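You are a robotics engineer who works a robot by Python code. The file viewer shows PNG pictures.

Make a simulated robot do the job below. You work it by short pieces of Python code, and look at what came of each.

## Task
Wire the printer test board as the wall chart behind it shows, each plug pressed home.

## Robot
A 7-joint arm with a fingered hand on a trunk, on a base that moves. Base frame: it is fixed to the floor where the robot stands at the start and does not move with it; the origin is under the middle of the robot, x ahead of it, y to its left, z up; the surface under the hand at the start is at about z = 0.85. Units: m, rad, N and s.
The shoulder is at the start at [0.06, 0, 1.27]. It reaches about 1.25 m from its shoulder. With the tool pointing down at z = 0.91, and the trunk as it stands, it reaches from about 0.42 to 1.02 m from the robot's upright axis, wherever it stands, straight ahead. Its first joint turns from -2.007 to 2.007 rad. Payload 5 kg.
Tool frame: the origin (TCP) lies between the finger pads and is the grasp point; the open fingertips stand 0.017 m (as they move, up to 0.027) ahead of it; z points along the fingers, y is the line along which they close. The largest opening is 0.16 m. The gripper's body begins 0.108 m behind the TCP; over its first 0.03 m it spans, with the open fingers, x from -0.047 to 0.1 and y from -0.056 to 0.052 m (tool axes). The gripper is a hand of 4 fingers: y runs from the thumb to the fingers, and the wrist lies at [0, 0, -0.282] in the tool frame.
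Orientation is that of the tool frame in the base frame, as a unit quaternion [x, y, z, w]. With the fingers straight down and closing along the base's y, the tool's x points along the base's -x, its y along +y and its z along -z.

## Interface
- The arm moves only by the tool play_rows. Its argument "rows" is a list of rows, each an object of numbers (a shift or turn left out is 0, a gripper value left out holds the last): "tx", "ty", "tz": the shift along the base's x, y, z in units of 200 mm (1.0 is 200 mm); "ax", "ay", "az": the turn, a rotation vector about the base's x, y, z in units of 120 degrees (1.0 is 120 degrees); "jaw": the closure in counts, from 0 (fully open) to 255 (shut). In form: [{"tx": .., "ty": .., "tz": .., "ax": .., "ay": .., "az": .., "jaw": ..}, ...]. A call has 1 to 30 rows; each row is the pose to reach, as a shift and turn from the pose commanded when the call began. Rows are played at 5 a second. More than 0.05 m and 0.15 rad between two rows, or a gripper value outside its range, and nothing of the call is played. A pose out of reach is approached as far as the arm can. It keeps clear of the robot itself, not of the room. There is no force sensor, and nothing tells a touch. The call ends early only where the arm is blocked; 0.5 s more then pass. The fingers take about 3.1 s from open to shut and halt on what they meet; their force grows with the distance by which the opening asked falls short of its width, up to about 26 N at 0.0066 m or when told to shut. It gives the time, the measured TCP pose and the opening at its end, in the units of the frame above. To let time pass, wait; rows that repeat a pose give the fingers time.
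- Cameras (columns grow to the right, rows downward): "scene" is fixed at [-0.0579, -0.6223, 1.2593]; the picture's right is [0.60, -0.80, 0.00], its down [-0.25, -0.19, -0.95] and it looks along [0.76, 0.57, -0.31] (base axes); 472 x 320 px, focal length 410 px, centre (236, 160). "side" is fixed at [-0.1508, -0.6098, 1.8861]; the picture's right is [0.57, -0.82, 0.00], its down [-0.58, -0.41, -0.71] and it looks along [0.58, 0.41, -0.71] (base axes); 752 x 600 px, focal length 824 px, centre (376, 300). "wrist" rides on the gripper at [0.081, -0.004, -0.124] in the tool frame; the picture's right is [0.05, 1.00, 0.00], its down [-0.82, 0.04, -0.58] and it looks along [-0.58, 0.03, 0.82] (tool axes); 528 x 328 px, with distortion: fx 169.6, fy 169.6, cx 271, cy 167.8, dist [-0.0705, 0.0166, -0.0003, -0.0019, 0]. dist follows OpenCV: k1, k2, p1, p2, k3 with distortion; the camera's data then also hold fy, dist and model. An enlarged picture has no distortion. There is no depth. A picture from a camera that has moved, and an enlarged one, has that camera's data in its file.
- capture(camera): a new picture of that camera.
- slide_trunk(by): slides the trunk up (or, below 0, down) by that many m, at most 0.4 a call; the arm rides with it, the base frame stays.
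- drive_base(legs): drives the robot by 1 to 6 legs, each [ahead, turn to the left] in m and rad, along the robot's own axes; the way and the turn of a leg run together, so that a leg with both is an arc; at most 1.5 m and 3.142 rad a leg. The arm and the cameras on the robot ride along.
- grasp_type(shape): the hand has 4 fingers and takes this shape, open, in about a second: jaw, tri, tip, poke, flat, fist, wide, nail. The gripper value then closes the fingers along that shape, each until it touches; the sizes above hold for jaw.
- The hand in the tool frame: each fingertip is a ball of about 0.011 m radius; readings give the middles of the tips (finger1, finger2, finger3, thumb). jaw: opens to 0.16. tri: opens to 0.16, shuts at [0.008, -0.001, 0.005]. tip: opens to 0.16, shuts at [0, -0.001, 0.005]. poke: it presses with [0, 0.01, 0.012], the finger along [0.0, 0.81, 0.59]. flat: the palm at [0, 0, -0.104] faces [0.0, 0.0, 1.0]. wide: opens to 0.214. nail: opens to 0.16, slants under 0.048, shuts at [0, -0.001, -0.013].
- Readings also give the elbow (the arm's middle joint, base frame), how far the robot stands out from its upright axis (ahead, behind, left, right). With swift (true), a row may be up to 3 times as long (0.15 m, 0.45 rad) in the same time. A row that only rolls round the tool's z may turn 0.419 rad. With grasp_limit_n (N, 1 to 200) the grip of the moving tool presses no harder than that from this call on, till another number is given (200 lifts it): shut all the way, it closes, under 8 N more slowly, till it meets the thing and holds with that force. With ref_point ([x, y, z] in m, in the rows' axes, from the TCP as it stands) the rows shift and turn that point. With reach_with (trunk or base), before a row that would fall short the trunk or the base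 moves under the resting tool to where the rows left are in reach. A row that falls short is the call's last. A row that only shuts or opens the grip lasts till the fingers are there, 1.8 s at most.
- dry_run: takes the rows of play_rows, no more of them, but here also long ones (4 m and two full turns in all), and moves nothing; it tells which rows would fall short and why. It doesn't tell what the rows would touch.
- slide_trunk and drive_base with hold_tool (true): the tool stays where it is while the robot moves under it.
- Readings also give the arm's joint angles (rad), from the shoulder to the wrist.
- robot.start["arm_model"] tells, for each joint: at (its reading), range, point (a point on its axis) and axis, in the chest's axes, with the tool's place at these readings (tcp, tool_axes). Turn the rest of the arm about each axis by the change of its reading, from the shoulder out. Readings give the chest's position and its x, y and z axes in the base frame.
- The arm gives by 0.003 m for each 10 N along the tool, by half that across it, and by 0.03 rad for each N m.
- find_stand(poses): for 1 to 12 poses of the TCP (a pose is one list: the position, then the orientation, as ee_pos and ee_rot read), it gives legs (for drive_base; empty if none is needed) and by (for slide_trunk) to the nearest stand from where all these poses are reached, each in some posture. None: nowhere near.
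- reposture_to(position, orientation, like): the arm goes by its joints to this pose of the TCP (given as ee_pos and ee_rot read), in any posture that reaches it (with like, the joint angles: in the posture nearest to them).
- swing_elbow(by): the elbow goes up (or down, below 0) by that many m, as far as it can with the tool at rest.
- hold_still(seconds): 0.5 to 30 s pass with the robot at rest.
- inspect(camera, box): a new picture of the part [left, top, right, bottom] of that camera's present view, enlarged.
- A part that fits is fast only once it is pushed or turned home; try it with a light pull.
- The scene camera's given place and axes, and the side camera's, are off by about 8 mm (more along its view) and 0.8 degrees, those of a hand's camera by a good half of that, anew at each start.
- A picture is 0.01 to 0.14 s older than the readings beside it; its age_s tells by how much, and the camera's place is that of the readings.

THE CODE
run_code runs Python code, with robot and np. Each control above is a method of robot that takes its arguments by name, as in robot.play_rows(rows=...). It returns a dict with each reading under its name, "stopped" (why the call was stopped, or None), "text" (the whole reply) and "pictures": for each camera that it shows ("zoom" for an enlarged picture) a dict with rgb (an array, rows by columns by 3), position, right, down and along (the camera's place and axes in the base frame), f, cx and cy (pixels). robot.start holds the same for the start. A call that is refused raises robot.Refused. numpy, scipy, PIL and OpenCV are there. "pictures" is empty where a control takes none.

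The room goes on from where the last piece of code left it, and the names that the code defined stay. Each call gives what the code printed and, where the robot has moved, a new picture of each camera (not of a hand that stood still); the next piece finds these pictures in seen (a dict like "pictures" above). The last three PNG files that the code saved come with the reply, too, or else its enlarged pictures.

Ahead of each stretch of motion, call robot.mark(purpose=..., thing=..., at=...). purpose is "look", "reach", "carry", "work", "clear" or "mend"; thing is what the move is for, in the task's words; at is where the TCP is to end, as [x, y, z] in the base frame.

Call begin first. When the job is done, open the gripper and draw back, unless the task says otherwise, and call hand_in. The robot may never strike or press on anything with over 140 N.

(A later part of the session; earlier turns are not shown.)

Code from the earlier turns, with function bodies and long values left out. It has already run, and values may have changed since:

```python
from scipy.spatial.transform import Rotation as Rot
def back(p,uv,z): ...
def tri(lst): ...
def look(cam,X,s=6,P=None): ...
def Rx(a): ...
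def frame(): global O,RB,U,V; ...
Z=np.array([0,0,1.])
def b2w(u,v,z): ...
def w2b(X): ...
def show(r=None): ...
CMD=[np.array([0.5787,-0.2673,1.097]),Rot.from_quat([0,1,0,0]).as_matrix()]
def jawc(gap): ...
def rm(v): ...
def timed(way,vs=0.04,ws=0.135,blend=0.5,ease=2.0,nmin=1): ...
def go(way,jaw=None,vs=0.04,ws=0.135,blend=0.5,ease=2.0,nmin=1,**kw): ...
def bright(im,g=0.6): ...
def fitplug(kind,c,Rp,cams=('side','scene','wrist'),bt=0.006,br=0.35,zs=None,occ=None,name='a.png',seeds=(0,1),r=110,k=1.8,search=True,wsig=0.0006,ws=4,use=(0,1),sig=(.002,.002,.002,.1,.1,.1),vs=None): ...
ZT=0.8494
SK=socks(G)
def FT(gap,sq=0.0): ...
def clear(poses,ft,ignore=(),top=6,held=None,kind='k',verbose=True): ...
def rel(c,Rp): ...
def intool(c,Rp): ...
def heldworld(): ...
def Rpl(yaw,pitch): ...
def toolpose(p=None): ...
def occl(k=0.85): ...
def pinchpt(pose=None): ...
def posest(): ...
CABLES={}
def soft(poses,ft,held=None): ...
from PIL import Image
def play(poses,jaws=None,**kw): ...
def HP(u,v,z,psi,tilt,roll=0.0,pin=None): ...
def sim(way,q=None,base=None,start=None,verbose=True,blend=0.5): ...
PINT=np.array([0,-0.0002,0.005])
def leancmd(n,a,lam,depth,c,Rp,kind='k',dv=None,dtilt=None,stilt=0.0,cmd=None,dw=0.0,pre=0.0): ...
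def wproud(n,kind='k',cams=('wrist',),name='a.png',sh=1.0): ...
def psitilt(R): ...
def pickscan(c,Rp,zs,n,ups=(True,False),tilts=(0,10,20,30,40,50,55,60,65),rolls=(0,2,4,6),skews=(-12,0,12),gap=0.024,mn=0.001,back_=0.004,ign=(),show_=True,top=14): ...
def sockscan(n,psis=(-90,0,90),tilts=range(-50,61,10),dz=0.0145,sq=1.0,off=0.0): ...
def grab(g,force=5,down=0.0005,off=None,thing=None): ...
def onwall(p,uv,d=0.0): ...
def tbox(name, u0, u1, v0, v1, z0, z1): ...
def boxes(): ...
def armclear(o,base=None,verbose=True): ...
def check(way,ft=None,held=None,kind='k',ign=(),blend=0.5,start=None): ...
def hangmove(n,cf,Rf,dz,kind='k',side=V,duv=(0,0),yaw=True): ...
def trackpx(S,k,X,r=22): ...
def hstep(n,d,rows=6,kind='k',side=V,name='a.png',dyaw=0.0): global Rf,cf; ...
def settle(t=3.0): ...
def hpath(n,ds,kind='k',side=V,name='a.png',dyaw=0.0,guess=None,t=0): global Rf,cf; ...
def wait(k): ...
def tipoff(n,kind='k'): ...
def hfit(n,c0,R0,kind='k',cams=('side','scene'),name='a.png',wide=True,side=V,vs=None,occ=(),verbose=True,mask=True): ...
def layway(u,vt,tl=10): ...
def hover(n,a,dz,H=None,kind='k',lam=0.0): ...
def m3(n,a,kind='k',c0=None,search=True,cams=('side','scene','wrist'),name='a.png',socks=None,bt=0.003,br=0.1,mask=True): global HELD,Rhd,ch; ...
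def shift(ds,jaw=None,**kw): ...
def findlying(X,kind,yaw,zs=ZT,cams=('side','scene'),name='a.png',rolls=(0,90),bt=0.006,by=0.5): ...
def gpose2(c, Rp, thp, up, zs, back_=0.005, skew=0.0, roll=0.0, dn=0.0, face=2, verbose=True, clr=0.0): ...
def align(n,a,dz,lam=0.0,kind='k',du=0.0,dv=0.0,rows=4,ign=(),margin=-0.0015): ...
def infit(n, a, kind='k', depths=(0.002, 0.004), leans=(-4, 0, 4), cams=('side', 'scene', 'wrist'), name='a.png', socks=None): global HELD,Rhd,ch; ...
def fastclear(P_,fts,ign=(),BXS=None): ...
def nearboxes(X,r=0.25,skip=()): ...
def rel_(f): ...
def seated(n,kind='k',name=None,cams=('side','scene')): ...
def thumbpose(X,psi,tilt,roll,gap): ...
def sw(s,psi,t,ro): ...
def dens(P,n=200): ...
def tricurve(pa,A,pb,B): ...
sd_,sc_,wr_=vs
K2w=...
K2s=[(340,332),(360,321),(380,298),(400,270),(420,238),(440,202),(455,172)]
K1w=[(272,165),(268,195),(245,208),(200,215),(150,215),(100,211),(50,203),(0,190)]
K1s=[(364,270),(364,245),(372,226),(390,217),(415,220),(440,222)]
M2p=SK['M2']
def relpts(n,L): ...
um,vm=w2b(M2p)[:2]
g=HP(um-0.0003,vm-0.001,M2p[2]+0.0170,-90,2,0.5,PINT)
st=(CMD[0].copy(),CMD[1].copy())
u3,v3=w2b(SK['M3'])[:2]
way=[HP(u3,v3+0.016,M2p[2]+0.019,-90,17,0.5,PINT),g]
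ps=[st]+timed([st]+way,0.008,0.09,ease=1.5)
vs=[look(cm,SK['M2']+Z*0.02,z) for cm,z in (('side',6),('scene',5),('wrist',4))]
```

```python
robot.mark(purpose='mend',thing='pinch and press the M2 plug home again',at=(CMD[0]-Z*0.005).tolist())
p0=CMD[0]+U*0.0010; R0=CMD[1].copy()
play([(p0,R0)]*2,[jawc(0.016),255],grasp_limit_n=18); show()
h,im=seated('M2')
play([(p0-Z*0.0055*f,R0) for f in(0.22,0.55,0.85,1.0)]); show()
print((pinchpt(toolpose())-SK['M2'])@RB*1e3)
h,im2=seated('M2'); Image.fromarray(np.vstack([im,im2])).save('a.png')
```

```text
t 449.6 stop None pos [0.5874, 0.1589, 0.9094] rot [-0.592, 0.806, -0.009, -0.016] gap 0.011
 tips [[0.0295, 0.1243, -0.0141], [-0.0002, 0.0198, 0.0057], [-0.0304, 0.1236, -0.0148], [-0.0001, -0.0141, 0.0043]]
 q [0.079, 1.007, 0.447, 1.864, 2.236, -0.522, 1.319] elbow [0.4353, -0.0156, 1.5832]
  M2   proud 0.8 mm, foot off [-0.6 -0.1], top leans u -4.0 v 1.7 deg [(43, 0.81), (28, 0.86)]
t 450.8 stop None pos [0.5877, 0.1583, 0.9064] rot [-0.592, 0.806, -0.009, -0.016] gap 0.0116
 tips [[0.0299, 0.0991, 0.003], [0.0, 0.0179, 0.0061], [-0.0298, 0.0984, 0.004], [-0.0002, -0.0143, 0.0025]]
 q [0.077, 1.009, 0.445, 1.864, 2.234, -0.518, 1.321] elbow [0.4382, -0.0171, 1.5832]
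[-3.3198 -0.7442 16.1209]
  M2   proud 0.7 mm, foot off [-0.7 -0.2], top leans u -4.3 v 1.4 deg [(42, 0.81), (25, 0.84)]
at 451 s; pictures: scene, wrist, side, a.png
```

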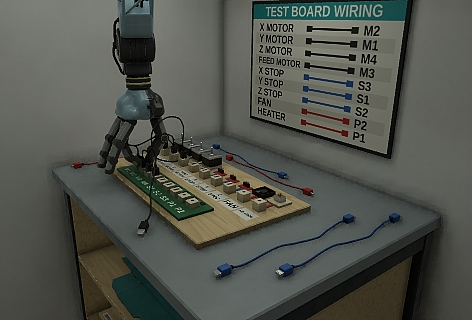

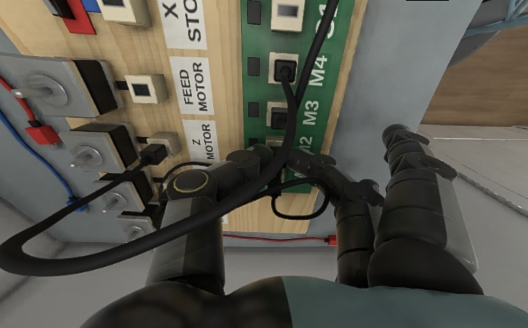

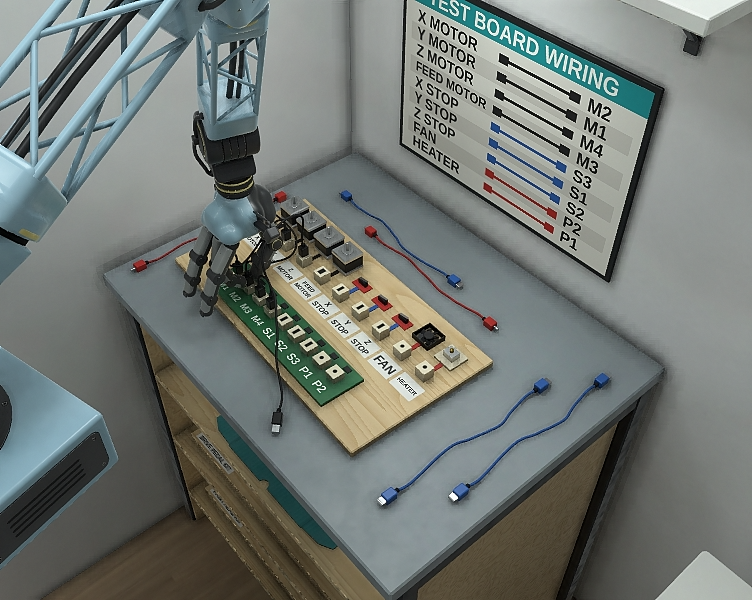

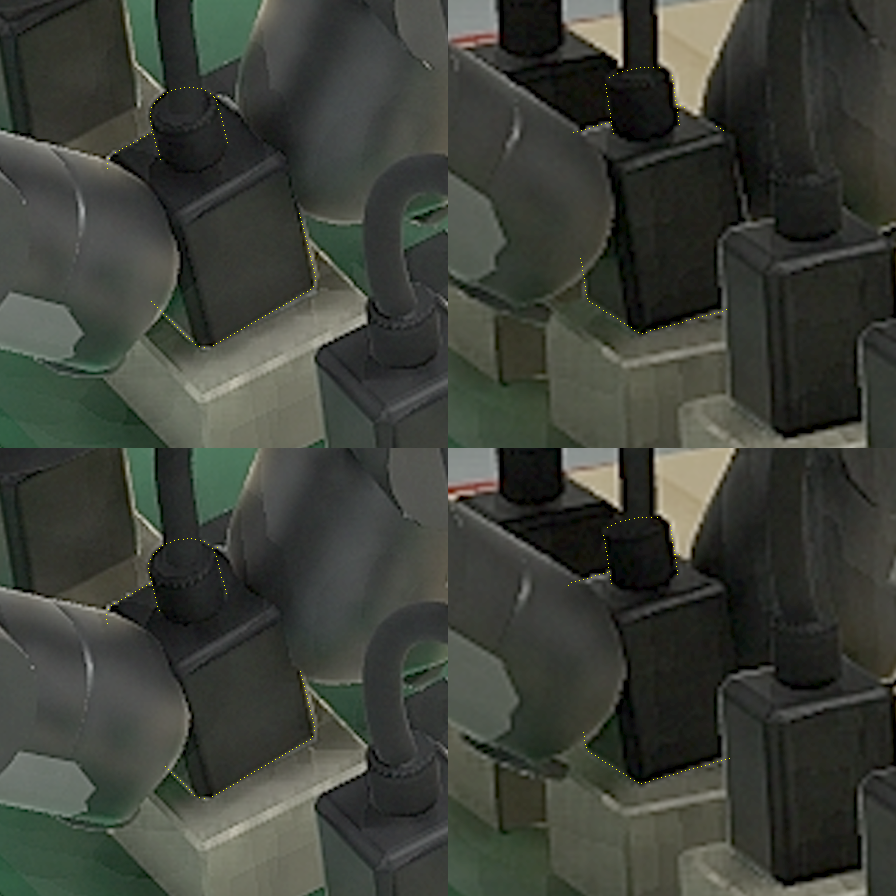

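```python
r=shift([(1.2,0,-0.3),(2.6,0,-0.8),(3.6,0,-1.2),(4,0,-1.5)],255,grasp_limit_n=22); show()
print((pinchpt(toolpose())-SK['M2'])@RB*1e3)
h,im=seated('M2'); h,im2=seated('M3'); Image.fromarray(np.vstack([im,im2])).save('a.png')
```

```text
t 451.9 stop None pos [0.5889, 0.1592, 0.9066] rot [-0.593, 0.805, -0.006, -0.017] gap 0.0116
 tips [[0.0303, 0.0962, 0.0032], [0.0, 0.0179, 0.0061], [-0.0298, 0.0946, 0.0054], [0.0001, -0.0124, 0.002]]
 q [0.084, 1.016, 0.45, 1.855, 2.239, -0.527, 1.309] elbow [0.439, -0.0171, 1.579]
[-0.6766 -0.2925 16.0205]
  M2   proud 0.2 mm, foot off [-0.1 -0.2], top leans u -1.6 v -0.1 deg [(41, 0.78), (22, 0.95)]
  M3   proud -0.0 mm, foot off [ 0.1 -0.4], top leans u -0.9 v -0.7 deg [(77, 0.94), (40, 0.82)]
at 452 s; pictures: scene, wrist, side, a.png
```

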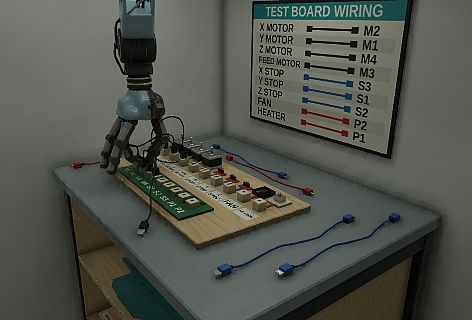

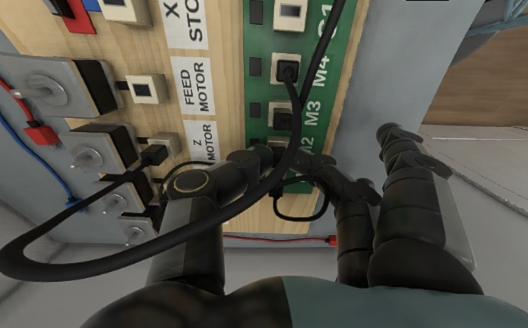

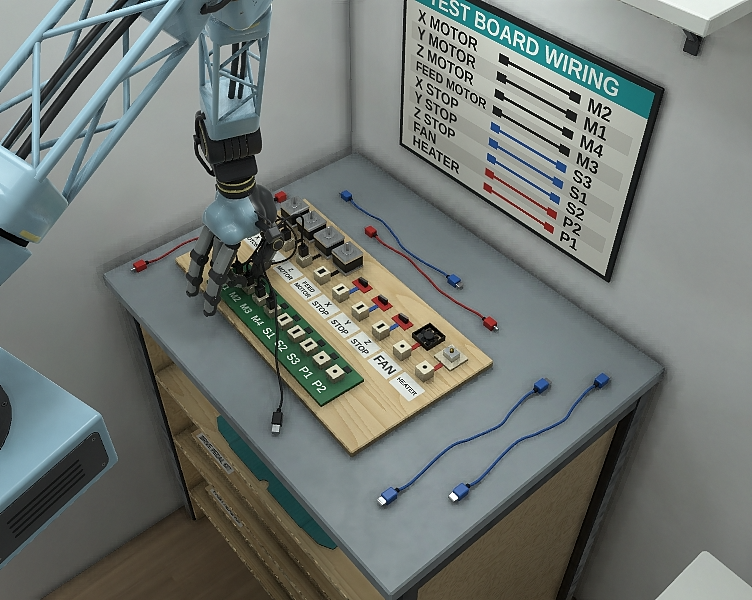

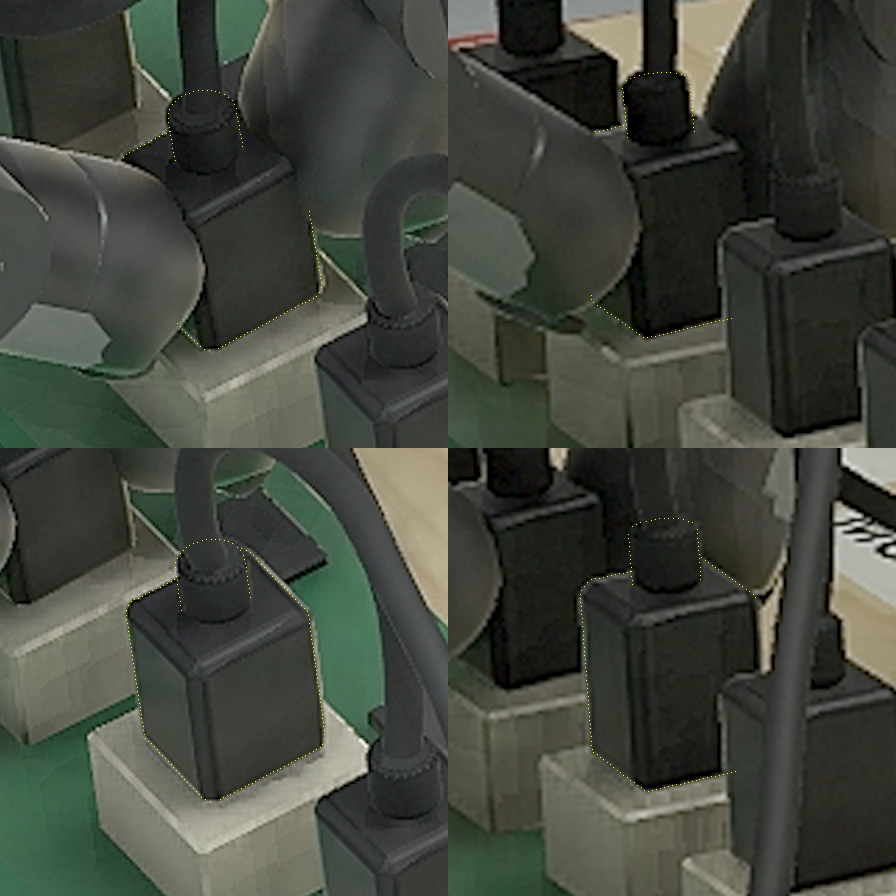

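```python
r=shift([(0.8,0,-0.5),(1.6,0,-1.2),(1.8,0,-1.5)],255,grasp_limit_n=22); show()
h,im=seated('M2')
robot.mark(purpose='work',thing='light pull on the M2 plug',at=(CMD[0]+Z*0.007).tolist())
p1,R0=CMD[0].copy(),CMD[1].copy()
play([(p1+Z*0.0075*f-U*0.003*min(1,f*1.2),R0) for f in(0.33,0.55,0.8,1)],255,grasp_limit_n=2); show()
print((pinchpt(toolpose())-SK['M2'])@RB*1e3,(posest()@RB*1e3).round(1))
h,im2=seated('M2'); Image.fromarray(np.vstack([im,im2])).save('a.png')
cF,RF=findlying(b2w(-0.125,-0.14,ZT+0.008),'k',235,name='b.png',bt=0.02)
```

```text
t 452.6 stop None pos [0.59, 0.1584, 0.9061] rot [-0.593, 0.805, -0.005, -0.017] gap 0.0119
 tips [[0.0303, 0.0962, 0.0032], [0.0, 0.0179, 0.0061], [-0.0298, 0.0946, 0.0054], [0.0001, -0.0124, 0.002]]
 q [0.087, 1.019, 0.454, 1.85, 2.241, -0.532, 1.304] elbow [0.4368, -0.0226, 1.5788]
  M2   proud -0.1 mm, foot off [ 0.  -0.2], top leans u 0.4 v 0.3 deg [(44, 0.75), (22, 0.95)]
t 453.9 stop None pos [0.5892, 0.1575, 0.9079] rot [-0.592, 0.806, -0.007, -0.017] gap 0.0118
 tips [[0.0302, 0.1066, -0.0009], [0.0002, 0.0193, 0.0056], [-0.0293, 0.1065, -0.0008], [0.0004, -0.0151, 0.0042]]
 q [0.084, 1.011, 0.45, 1.859, 2.238, -0.525, 1.312] elbow [0.4359, -0.0178, 1.5838]
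[ 0.3864  0.0902 16.2173] [1.1 0.6 1.1]
  M2   proud -0.0 mm, foot off [ 0.1 -0.2], top leans u -0.0 v -1.1 deg [(56, 0.75), (28, 0.93)]
  roll0 0 score 0.492 [-129.3   -2.3   -8.6]
  roll0 90 score 0.504 [-132.1   10.3   97. ]
uvz [-0.1131 -0.1489  0.8598] yaw(board),pitch,roll [-134.3   20.7   97.6] low 0.8463 wcam [0. 0. 0.] sd [0.16 0.16 0.23] [0.7 0.4 1. ] [(127, 0.72), (85, 0.73)] 1s
at 454 s; pictures: scene, wrist, side, a.png, b.png
```

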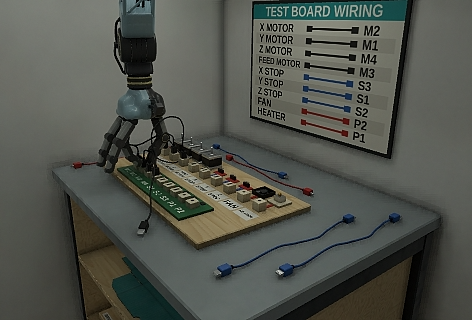

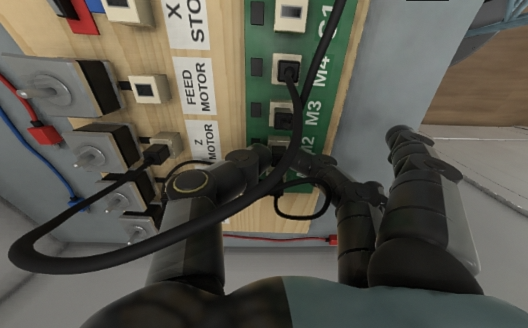

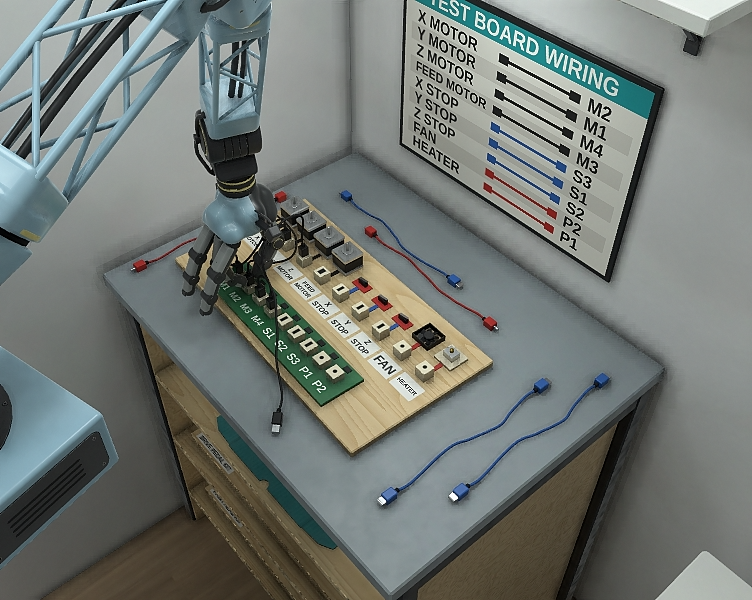

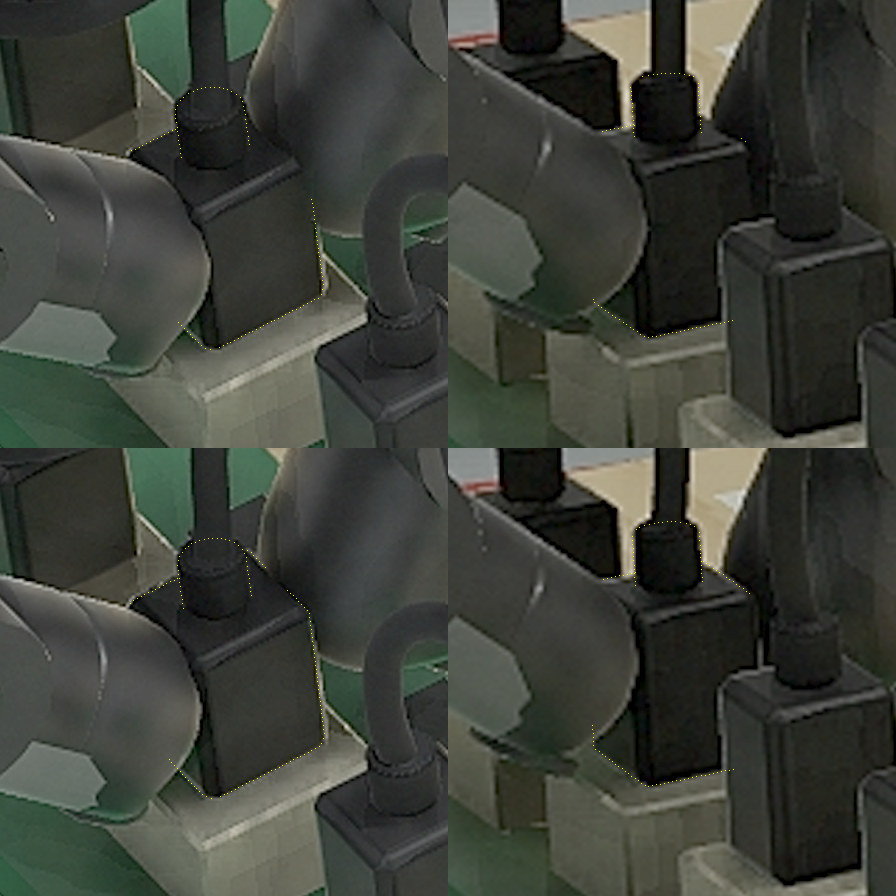

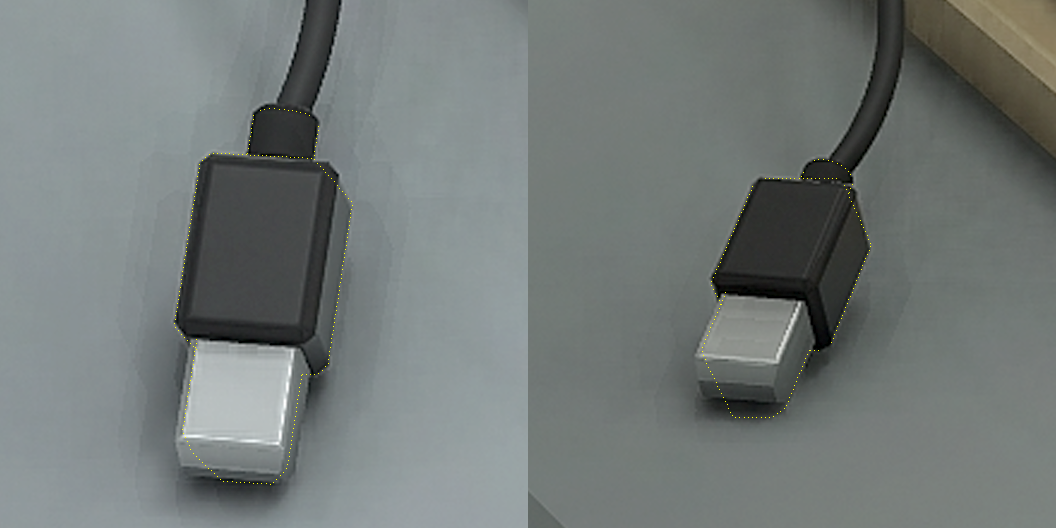

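```python
cF,RF=fitplug('k',cF,Rpl(226,17) if 0 else RF@Rx(np.radians(-92)),cams=('side','scene'),search=False,occ=occl(),name='b.png',r=110,k=2.4,use=(0,1,2))
sockscan('FM')
for thp in (55,60,65,70,75):
    g=gpose2(cF,RF,thp,True,ZT,0.005); clear([g],FT(0.026),top=4,ignore=[('finger','table'),('thumb','table')])
```

```text
uvz [-0.1131 -0.149   0.8601] yaw(board),pitch,roll [-133.4   19.     1.2] low 0.8495 wcam [0. 0. 0.] sd [0.14 0.15 0.2 ] [0.7 0.7 0.3] [(131, 0.87), (86, 0.94)] 1s
FM -90  -50:-7(idle/icM4) -40:-3(idle/icM4) -30:-1(idle/sockM4) -20:0(idle/sockM4) -10:3 0:3 10:3 20:0(idle/sockM3) 30:-1(idle/sockM3) 40:-3(idle/icM3) 50:-7(idle/icM3) 60:-18(wrist/leftwal)
FM 0  -50:-1(idle/sockYS) -40:3 -30:3 -20:3 -10:3 0:3 10:3 20:4 30:5 40:3 50:-1(idle/sockYS) 60:-4(idle/sockYS)
FM 90  -50:-19(camera/stubXM) -40:-9(idleDIP/motorZM) -30:-7(idleDIP/motorZM) -20:-1(idleDIP/motorZM) -10:-1(fingerD/motorFM) 0:-0(fingerD/motorFM) 10:-1(fingerD/motorFM) 20:-1(fingerD/motorFM) 30:-2(fingerD/motorFM) 40:-4(fingerD/motorFM) 50:-6(fingerD/motorFM) 60:-8(fingerD/motorFM)
  pinch 15.8 over surface, 3.6 off axis psi,tilt,roll [-133.8   36.    -1.2]
  clearance mm: idle/table 2.1@0, thumbDIP/board 6.2@0, thumbDIP/pcb 10.3@0, thumbmid/board 11.5@0 of 1
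  pinch 15.4 over surface, 3.3 off axis psi,tilt,roll [-133.8   41.    -1.2]
  clearance mm: idle/table -0.4@0, thumbDIP/board 4.5@0, thumbDIP/pcb 8.1@0, idleDIP/table 9.3@0 of 1
  pinch 14.9 over surface, 2.8 off axis psi,tilt,roll [-133.8   46.    -1.2]
  clearance mm: idle/table -2.2@0, thumbDIP/board 2.8@0, idleDIP/table 4.6@0, thumbDIP/pcb 6.1@0 of 1
  pinch 14.3 over surface, 2.2 off axis psi,tilt,roll [-133.8   51.    -1.2]
  clearance mm: idle/table -5.5@0, idleDIP/table -0.3@0, thumbDIP/board 1.8@0, thumbmid/board 4.9@0 of 1
  pinch 13.7 over surface, 1.4 off axis psi,tilt,roll [-133.8   56.    -1.2]
  clearance mm: idle/table -9.6@0, idleDIP/table -5.2@0, thumbDIP/board 1.7@0, thumbmid/board 2.3@0 of 1
at 454 s; pictures: b.png
```

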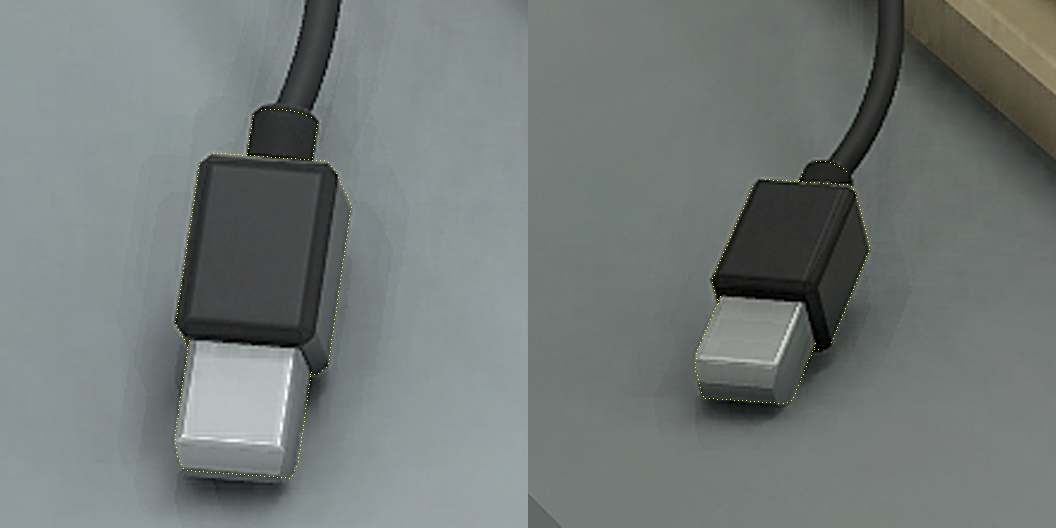

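```python
for thp in (66,70,74):
  for ro in (3,5,7):
    g=gpose2(cF,RF,thp,True,ZT,0.0058,0,ro); clear([g],FT(0.024),top=3,ignore=[('finger','table'),('thumb','table')])
print()
uF,vF=w2b(SK['FM'])[:2]
for t in (-24,-20,-16):
  for dpsi in (-6,0,6):
    g=HP(uF,vF,SK['FM'][2]+0.0155,90+dpsi,t,0,PINT); print(t,dpsi); clear([g],FT(0.0095,1),top=3); clear([(g[0]+Z*0.001,g[1])],FT(0.021,0),top=3)
```

```text
pinch 15.1 over surface, 2.7 off axis psi,tilt,roll [-133.8   47.     1.8]
  clearance mm: idle/table 1.6@0, thumbDIP/board 2.1@0, thumbmid/board 5.1@0 of 1
  pinch 16.2 over surface, 3.8 off axis psi,tilt,roll [-133.8   46.9    3.8]
  clearance mm: thumbDIP/board 2.3@0, thumbmid/board 4.8@0, thumb/board 5.3@0 of 1
  pinch 17.2 over surface, 4.9 off axis psi,tilt,roll [-133.8   46.7    5.8]
  clearance mm: thumbDIP/board 2.7@0, thumbmid/board 4.5@0, thumb/board 5.0@0 of 1
  pinch 14.8 over surface, 2.4 off axis psi,tilt,roll [-133.8   51.     1.8]
  clearance mm: idle/table 0.0@0, thumbDIP/board 2.0@0, thumbmid/board 3.3@0 of 1
  pinch 15.9 over surface, 3.5 off axis psi,tilt,roll [-133.8   50.9    3.8]
  clearance mm: thumbDIP/board 2.2@0, thumbmid/board 3.1@0, thumbmid/pcb 3.5@0 of 1
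  pinch 16.9 over surface, 4.6 off axis psi,tilt,roll [-133.8   50.7    5.8]
  clearance mm: thumbDIP/board 1.5@0, thumbmid/board 2.8@0, thumbmid/pcb 3.0@0 of 1
  pinch 14.4 over surface, 2.0 off axis psi,tilt,roll [-133.8   55.     1.8]
  clearance mm: idle/table -2.0@0, thumbDIP/board 0.8@0, thumbmid/board 1.5@0 of 1
  pinch 15.5 over surface, 3.1 off axis psi,tilt,roll [-133.8   54.9    3.8]
  clearance mm: thumbDIP/board 0.1@0, thumbmid/pcb 1.3@0, thumbmid/board 1.3@0 of 1
  pinch 16.6 over surface, 4.2 off axis psi,tilt,roll [-133.8   54.6    5.8]
  clearance mm: thumbDIP/board -0.6@0, thumbmid/pcb 0.8@0, thumbmid/board 1.1@0 of 1

-24 -6
  clearance mm: fingerDIP/motorFM -1.8@0, finger/motorFM -0.2@0, idleDIP/motorZM 0.4@0 of 1
  clearance mm: fingermid/shaftFM -1.7@0, fingerDIP/motorFM -0.9@0, finger/motorFM -0.8@0 of 1
-24 0
  clearance mm: idleDIP/motorZM -3.0@0, idle/motorZM -2.2@0, fingerDIP/motorFM -1.0@0 of 1
  clearance mm: fingerDIP/motorFM -0.9@0, finger/motorFM -0.8@0, fingerDIP/shaftFM 0.7@0 of 1
-24 6
  clearance mm: idle/motorZM -5.0@0, idleDIP/motorZM -3.8@0, idle/shaftZM -0.7@0 of 1
  clearance mm: fingerDIP/motorFM -0.9@0, finger/motorFM -0.6@0, fingerDIP/shaftFM 0.8@0 of 1
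-20 -6
  clearance mm: fingerDIP/motorFM -1.8@0, finger/motorFM 0.1@0, fingermid/shaftFM 1.6@0 of 1
  clearance mm: fingermid/shaftFM -1.7@0, finger/motorFM -0.7@0, fingerDIP/motorFM -0.2@0 of 1
-20 0
  clearance mm: fingerDIP/motorFM -1.0@0, idle/motorZM -0.5@0, idleDIP/motorZM -0.5@0 of 1
  clearance mm: finger/motorFM -0.7@0, fingerDIP/motorFM -0.2@0, fingermid/shaftFM 0.5@0 of 1
-20 6
  clearance mm: idle/motorZM -2.7@0, idleDIP/motorZM -1.3@0, fingerDIP/motorFM 0.2@0 of 1
  clearance mm: finger/motorFM -0.4@0, fingerDIP/motorFM -0.2@0, fingerDIP/shaftFM 0.7@0 of 1
-16 -6
  clearance mm: fingerDIP/motorFM -1.7@0, finger/motorFM 0.3@0, fingermid/shaftFM 1.8@0 of 1
  clearance mm: fingermid/shaftFM -1.4@0, finger/motorFM -0.6@0, fingerDIP/motorFM 0.5@0 of 1
-16 0
  clearance mm: fingerDIP/motorFM -1.0@0, finger/motorFM 0.3@0, idle/motorZM 1.4@0 of 1
  clearance mm: finger/motorFM -0.7@0, fingermid/shaftFM -0.1@0, fingerDIP/motorFM 0.5@0 of 1
-16 6
  clearance mm: idle/motorZM -2.6@0, fingerDIP/motorFM 0.2@0, finger/motorFM 0.6@0 of 1
  clearance mm: finger/motorFM -0.4@0, fingerDIP/shaftFM 0.5@0, fingerDIP/motorFM 0.5@0 of 1
at 454 s; pictures: none, as the robot has not moved
```

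```python
CABLES['K2']=relpts('M2',[(0,36,26),(-5,38,38),(-20,40,38),(-35,36,36),(-35,20,45),(-15,12,50),(10,16,52),(40,25,58),(70,35,62),(100,52,62),(117,60,35)])
for thp,ro,bk in ((70,3,0.0068),(72,3.5,0.0068),(72,3,0.0075)):
    g=gpose2(cF,RF,thp,True,ZT,bk,0,ro); clear([g],FT(0.024),top=3,ignore=[('finger','table'),('thumb','table')])
    H=(g[1].T@(cF-g[0]),g[1].T@RF); P_=hover('FM',V,-0.0122,H); print('   at FM',np.round(psitilt(P_[1]),1),((P_[0]+P_[1]@PINT-SK['FM'])@RB*1e3).round(1)); clear([P_],FT(0.0095,1),top=4); soft([P_],FT(0.0095,1))
g=gpose2(cF,RF,71,True,ZT,0.007,0,3.2); gF=g
pre=(g[0]+Z*0.022,g[1])
way=[HP(um,vm-0.004,0.955,-90,4,0.5,PINT),HP(-0.06,0.075,0.99,-98,14,2,PINT),HP(-0.115,-0.09,0.955,-126,43,3,PINT),pre]
print(check(way,FT(0.026)))
```

```text
pinch 14.8 over surface, 2.0 off axis psi,tilt,roll [-133.8   51.     1.8]
  clearance mm: idle/table -0.6@0, thumbDIP/board 1.2@0, thumbmid/board 2.9@0 of 1
   at FM [ 92.8 -20.    1. ] [-0.   2.  16.8]
  clearance mm: idle/motorZM -0.4@0, fingerDIP/motorFM -0.3@0, idleDIP/motorZM 1.6@0, finger/motorFM 1.8@0 of 1
  cables: ['K3 thumbprox -3@0']
  pinch 14.9 over surface, 2.1 off axis psi,tilt,roll [-133.8   53.     2.3]
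  clearance mm: idle/table -0.3@0, thumbDIP/board 1.3@0, thumbmid/board 2.0@0 of 1
   at FM [ 93.3 -18.    1.1] [-0.   2.1 16.8]
  clearance mm: idle/motorZM -0.4@0, fingerDIP/motorFM 0.1@0, finger/motorFM 2.0@0, idleDIP/motorZM 3.0@0 of 1
  cables: ['K3 thumbprox -6@0']
  pinch 14.6 over surface, 1.6 off axis psi,tilt,roll [-133.8   53.     1.8]
  clearance mm: idle/table -1.6@0, thumbDIP/board 0.7@0, thumbmid/board 1.8@0 of 1
   at FM [ 92.8 -18.    1. ] [-0.   1.6 17.5]
  clearance mm: idle/motorZM -0.0@0, fingerDIP/motorFM 0.6@0, finger/motorFM 2.4@0, idleDIP/motorZM 3.5@0 of 1
  cables: ['K3 thumbprox -7@0']
  pinch 14.8 over surface, 2.0 off axis psi,tilt,roll [-133.8   52.     2. ]
  clearance mm: finger/plugM2 2.8@0, finger/stubM2 7.1@0, thumb/plugM2 8.8@0, thumb/stubM2 11.8@3, fingernail/sockM2 12.0@0, fingernail/plugM2 12.8@0 of 64
  cables: ['K2 finger 5@4', 'K1 thumb -2@1', 'K3 wrist -8@63']
  sim end [ 0.09  1.19  0.22  1.76  2.59 -1.18  1.62] err 0.0000 margin j5 0.27 maxstep 0.04 elbow Vt 0.09..0.11
  arm clearance mm: elbow/shelf 128@19, wristj/board 138@19, wristj/leftwall 149@5 of 20
  dry 11 rows: every row is in reach
(0.0028, 0.1278, True)
at 454 s; pictures: scene, wrist, side
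```

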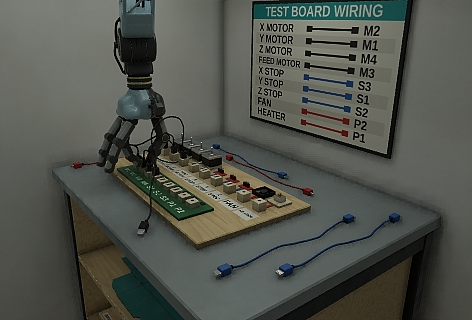

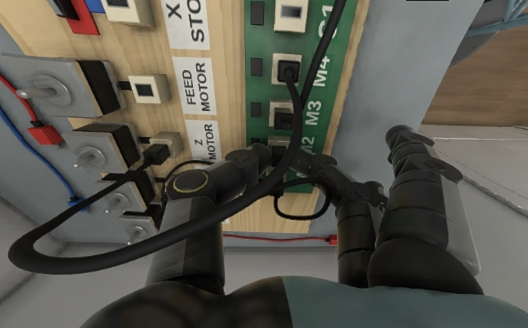

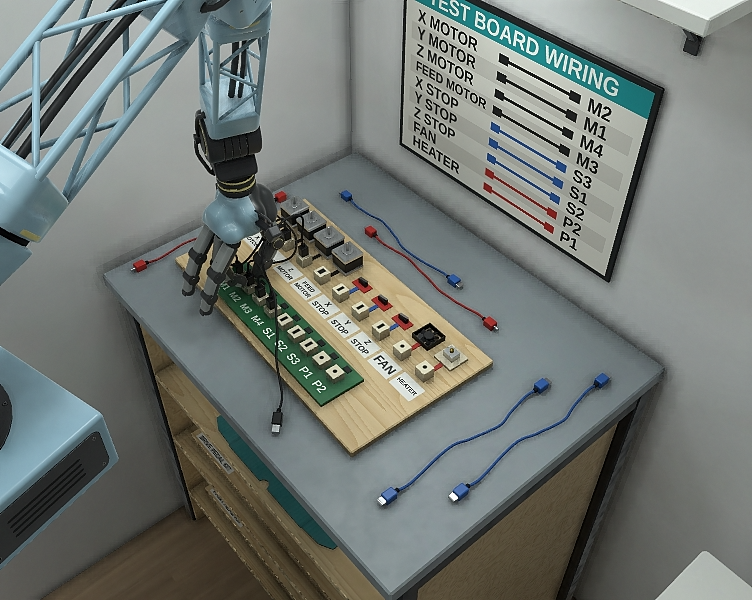

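```python
clear([gF],FT(0.0095,1),top=3,ignore=[('finger','table'),('thumb','table')]); clear([gF],FT(0.0095,0.6),top=3,ignore=[('finger','table'),('thumb','table')])
robot.mark(purpose='clear',thing='M2 plug',at=way[0][0].tolist())
st=(CMD[0].copy(),CMD[1].copy()); s1=(st[0]-U*0.0008,st[1])
play([s1,(s1[0]+Z*0.001,s1[1])],jawc(0.026),grasp_limit_n=20)
robot.mark(purpose='reach',thing='free plug of the M3 black lead',at=gF[0].tolist())
r=go(way,jawc(0.026),vs=0.03,ws=0.11); show()
for n in ('M2','M3','M4'): seated(n)
cF2,RF2=fitplug('k',cF,RF,cams=('side','scene','wrist'),search=False,occ=occl(),name='b.png',r=110,k=2.4,use=(0,1,2))
```

```text
clearance mm: idle/table -11.6@0, idleDIP/table -4.0@0, thumbDIP/board 1.8@0 of 1
  clearance mm: idle/table -8.3@0, idleDIP/table -0.3@0, thumbDIP/board 1.8@0 of 1
t 458.7 stop None pos [0.4111, -0.0484, 0.8888] rot [-0.232, 0.867, -0.098, -0.429] gap 0.0265
 tips [[0.0306, 0.123, -0.015], [0.0003, 0.024, 0.0056], [-0.0301, 0.1249, -0.0148], [-0.0001, -0.0259, 0.0043]]
 q [0.126, 1.201, 0.267, 1.754, 2.545, -1.211, 1.653] elbow [0.4723, -0.0487, 1.4928]
  M2   proud -0.2 mm, foot off [ 0.2 -0.2], top leans u -0.3 v -0.1 deg [(77, 0.95)]
  M3   proud -0.9 mm, foot off [-0.  -0.2], top leans u 1.6 v 2.6 deg [(14, 0.93)]
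  M4   proud 0.3 mm, foot off [-0.3  0.1], top leans u -1.2 v -3.9 deg [(11, 0.82)]
uvz [-0.1131 -0.149   0.8598] yaw(board),pitch,roll [-133.7   18.4   -0.5] low 0.8495 wcam [ 1.3  0.6 -0.4] sd [0.15 0.15 0.2 ] [0.6 0.6 0.2] [(131, 0.82), (86, 0.88), (112, 0.88)] 3s
at 459 s; pictures: scene, wrist, side, b.png
```

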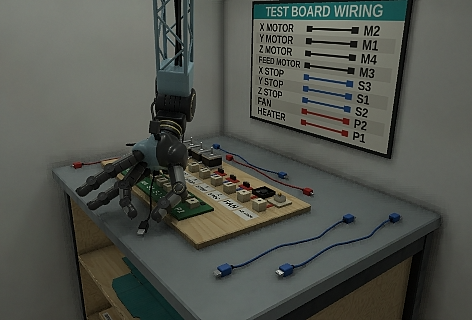

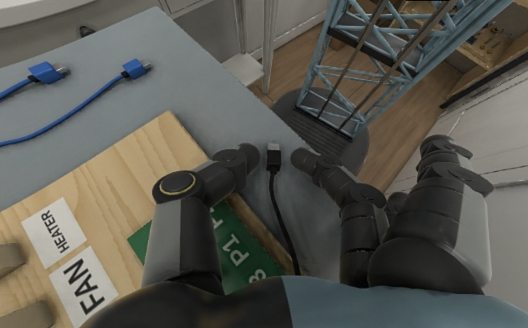

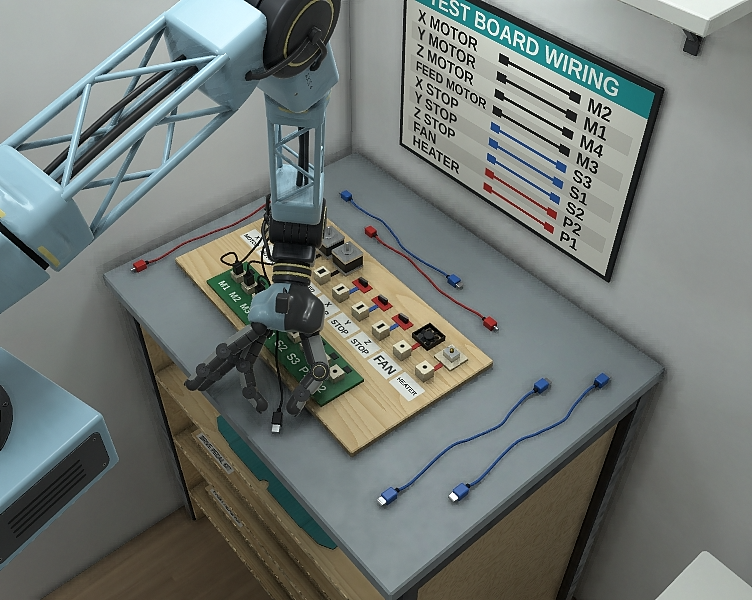

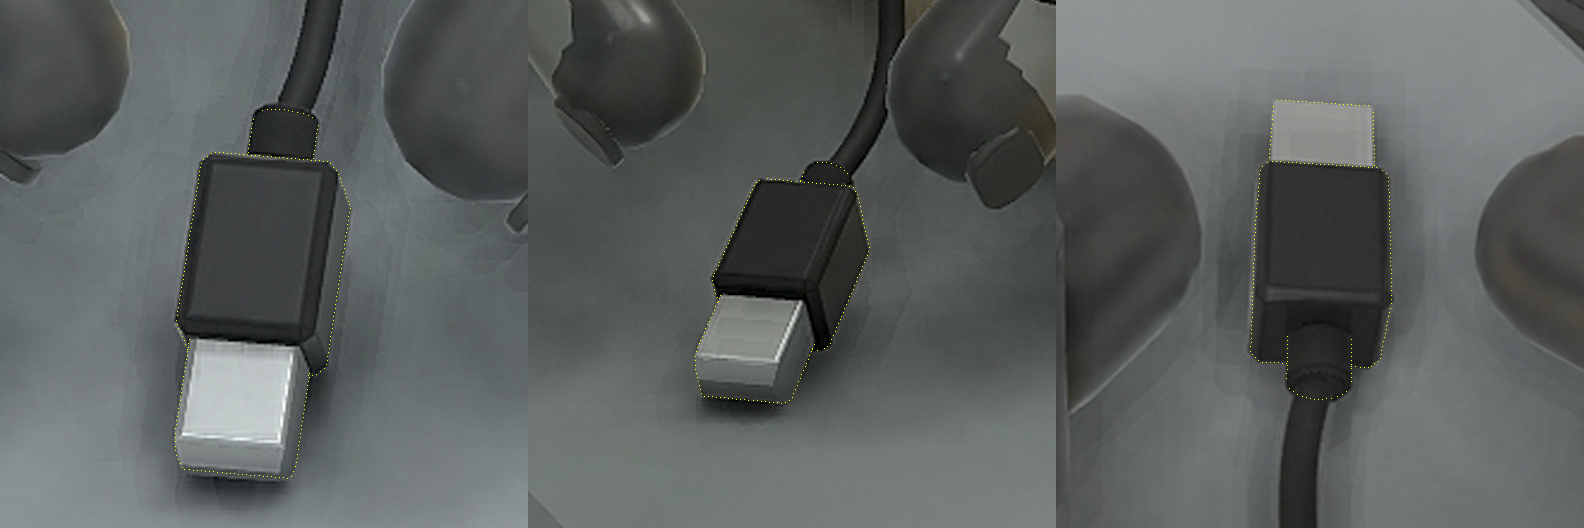

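```python
def grablift(g,force=9,down=0.0003,lift=(0.004,0.012,0.024),off=None,dirn=None,gap0=0.018):
    off=posest() if off is None else off; print('  off',(off@RB*1e3).round(1))
    pg=g[0]-off-Z*down; p0=CMD[0].copy(); dz=(p0-pg)[2]; h=(p0-pg)-Z*dz
    fr=(0.62,0.28,0.07,0) if dz>0.012 else (0.45,0.1,0)
    play([(pg+Z*dz*f+h*max(0,(f-0.28)/0.72),g[1]) for f in fr]); e=(CMD[0]+posest()-g[0]); print('  at grasp rel. plan',(e@RB*1e3).round(1),'in tool',(e@g[1]*1e3).round(1))
    d=Z if dirn is None else dirn
    play([(pg,g[1])]*2+[(pg+d*l,g[1]) for l in lift],[jawc(gap0)]+[255]*(1+len(lift)),grasp_limit_n=force); show()
gF=gpose2(cF2,RF2,71,True,ZT,0.0066,0,3.0); clear([gF],FT(0.026),top=4)
robot.mark(purpose='reach',thing='free plug of the M3 black lead',at=gF[0].tolist())
HELD=(gF[1].T@(cF2-gF[0]),gF[1].T@RF2)
grablift(gF,9)
ch,Rhd=heldworld()
ch,Rhd=fitplug('k',ch,Rhd,cams=('side','scene','wrist'),search=True,occ=occl(),name='b.png',r=110,k=2.4,use=(0,1,2),bt=0.003,br=0.15,seeds=(0,)); rel(ch,Rhd); HELD=intool(ch,Rhd)
P_=hover('FM',V,-0.0122,HELD); print('   at FM',np.round(psitilt(P_[1]),1),((P_[0]+P_[1]@PINT-SK['FM'])@RB*1e3).round(1)); clear([P_],FT(0.0095,1),top=4)
```

```text
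pinch 15.6 over surface, 3.2 off axis psi,tilt,roll [-133.5   52.5    3.5]
  clearance mm: thumbnail/table 0.0@0, thumbDIP/board 0.8@0, thumbmid/board 1.7@0, thumbmid/pcb 1.9@0 of 1
  off [ 1.7 -0.6 -0.8]
  at grasp rel. plan [-0.5  1.6  0.6] in tool [-0.1  1.5 -0.9]
t 461.9 stop None pos [0.4085, -0.0469, 0.893] rot [-0.237, 0.863, -0.088, -0.437] gap 0.0112
 tips [[0.03, 0.1068, -0.0012], [0.0009, 0.0145, 0.0062], [-0.0303, 0.1098, -0.002], [0.0003, -0.0176, 0.0043]]
 q [0.134, 1.199, 0.276, 1.752, 2.553, -1.229, 1.632] elbow [0.4718, -0.0506, 1.4917]
scores [np.float64(0.524)]
uvz [-0.1159 -0.1507  0.8829] yaw(board),pitch,roll [-130.3   16.8    0.2] low 0.8731 wcam [-0.7 -0.5 -0.2] sd [0.16 0.17 0.24] [0.8 0.8 0.3] [(120, 0.67), (74, 0.66), (104, 0.69)] 8s
  finger, thumb in plug frame [ -9.7 -16.2   3.8] [-9.5 16.   2.6]
   at FM [ 92.2 -20.6   4. ] [ 1.4  2.8 20.2]
  clearance mm: idle/motorZM 4.3@0, fingerDIP/motorFM 4.6@0, finger/motorFM 5.5@0, fingerDIP/shaftFM 5.8@0 of 1
at 462 s; pictures: scene, wrist, side, b.png
```

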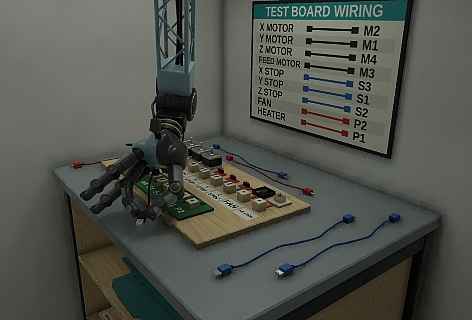

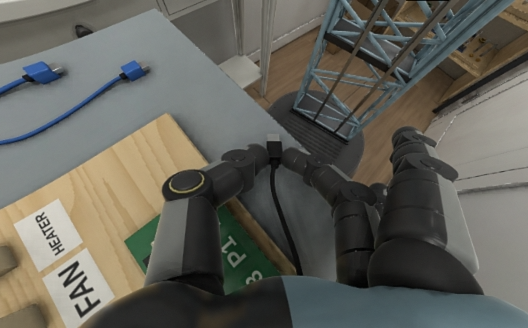

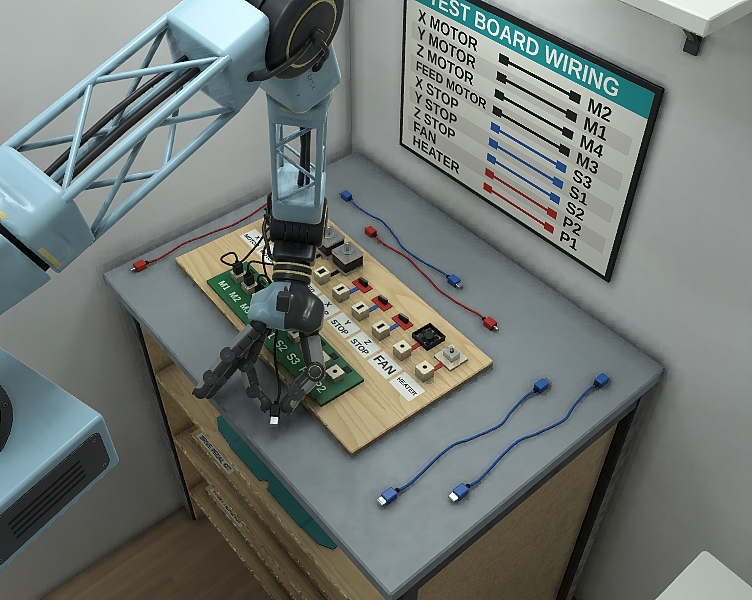

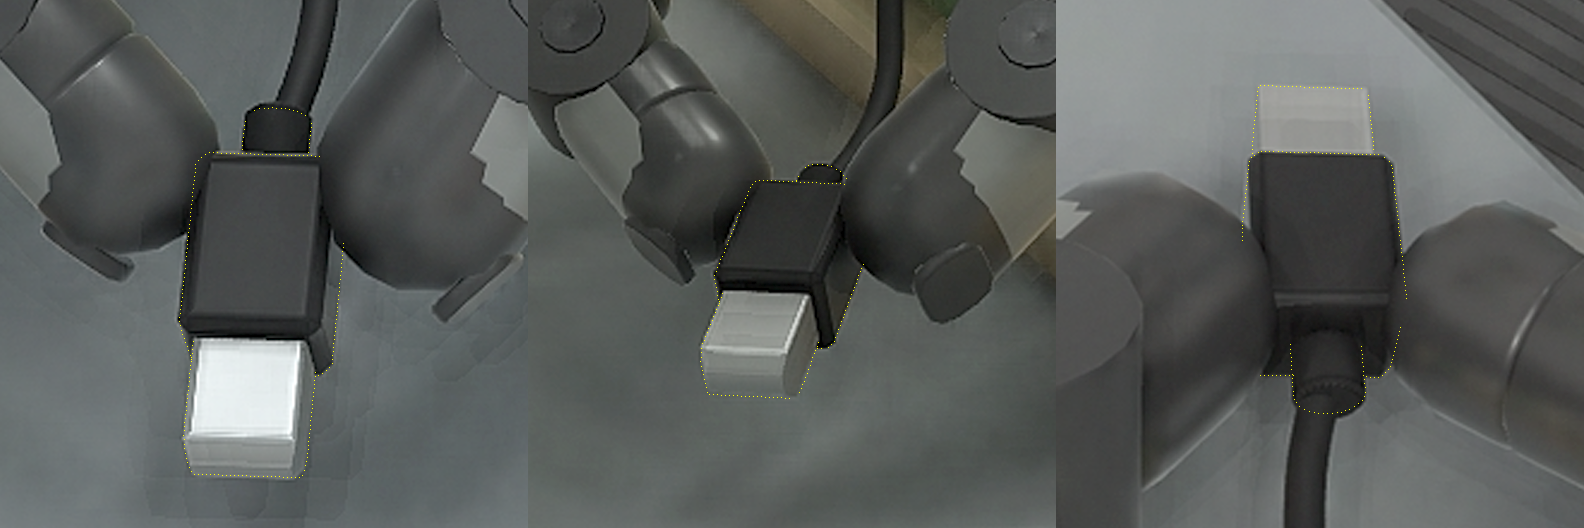

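```python
Ph=hover('FM',V,0.006,HELD); print(np.round(psitilt(Ph[1]),1))
way=[HP(-0.085,-0.135,0.95,-112,36,3,PINT),HP(-0.02,-0.11,0.985,-65,15,3,PINT),HP(0.05,-0.06,0.99,-5,0,3,PINT),HP(0.10,0.0,0.98,55,-10,3,PINT),(Ph[0]+Z*0.028-V*0.008,rm(Z*np.radians(-5))@Ph[1]),Ph]
print(check(way,held=HELD))
```

```text
[ 92.2 -20.6   4. ]
  clearance mm: HELD/sockFM 6.0@137, fingerDIP/shaftFM 14.6@137, fingermid/shaftFM 14.6@137, finger/shaftFM 15.1@137, finger/motorFM 19.1@137, fingernail/motorFM 20.2@137 of 138
  cables: ['K3 thumbprox -15@122']
  sim end [ 0.29  1.26  0.83  1.58  1.8  -1.21 -1.76] err 0.0000 margin j5 0.34 maxstep 0.09 elbow Vt -0.12..0.07
  arm clearance mm: fore/shelf 105@49, wristj/leftwall 134@58, wristj/board 158@0 of 59
  dry 31 rows: every row is in reach
(0.006, 0.1055, True)
at 462 s; pictures: scene, wrist, side
```

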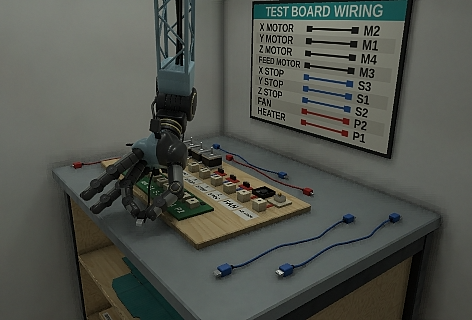

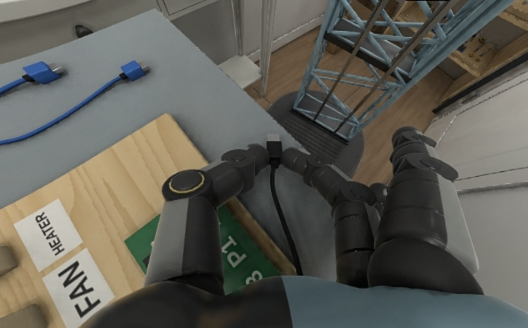

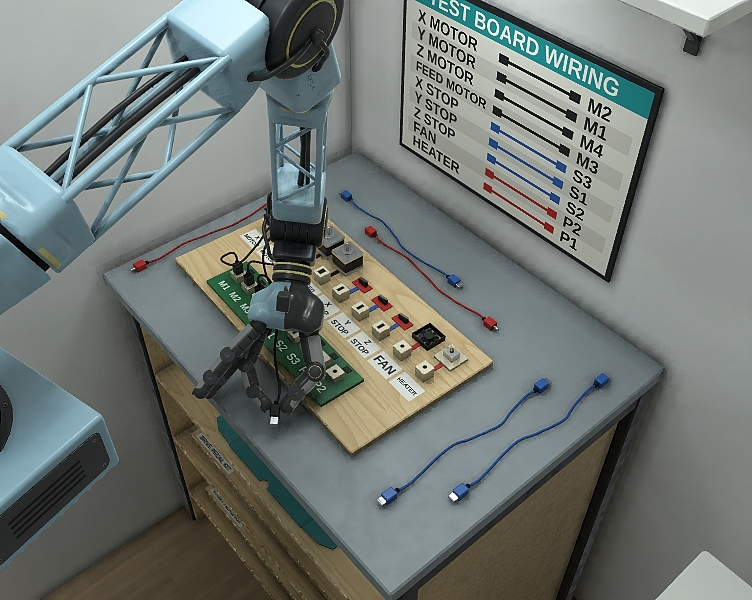

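```python
Ph=hover('FM',V,0.008,HELD); way[-1]=Ph
robot.mark(purpose='carry',thing='black lead plug to FEED MOTOR socket',at=Ph[0].tolist())
r=go(way,255,vs=0.04,ws=0.146,grasp_limit_n=6.5); show()
m3('FM',V)
```

```text
t 469.2 stop None pos [0.685, 0.0794, 0.9304] rot [0.785, 0.592, -0.122, 0.133] gap 0.0105
 tips [[0.03, 0.0948, 0.0039], [0.0009, 0.0145, 0.0062], [-0.0295, 0.0948, 0.0039], [0.0003, -0.0176, 0.0043]]
 q [0.293, 1.258, 0.838, 1.573, 1.808, -1.213, -1.768] elbow [0.4661, -0.1101, 1.4787]
  wrist fix [-0.5  -1.21 -0.33] [ 0.12 -0.08  0.06] {'S1': 0.01}
scores [np.float64(0.506)]
uvz [0.1178 0.0545 0.9151] yaw(board),pitch,roll [106.9  87.5  16.1] low 0.8928 wcam [-0.2 -0.1  0. ] sd [0.09 0.1  0.09] [0.8 0.4 0.2] [(89, 0.7), (67, 0.69), (172, 0.41)] 12s
  tip - slot (u,v,z) mm [ 0.67 -0.48  7.37] side tilt 0.7 twist -0.7 lean 2.4 hand tilt -20.6
  finger, thumb in plug frame [-10.3 -15.6   4.9] [-9.9 16.5  4.3]
at 469 s; pictures: scene, wrist, side, a.png
```

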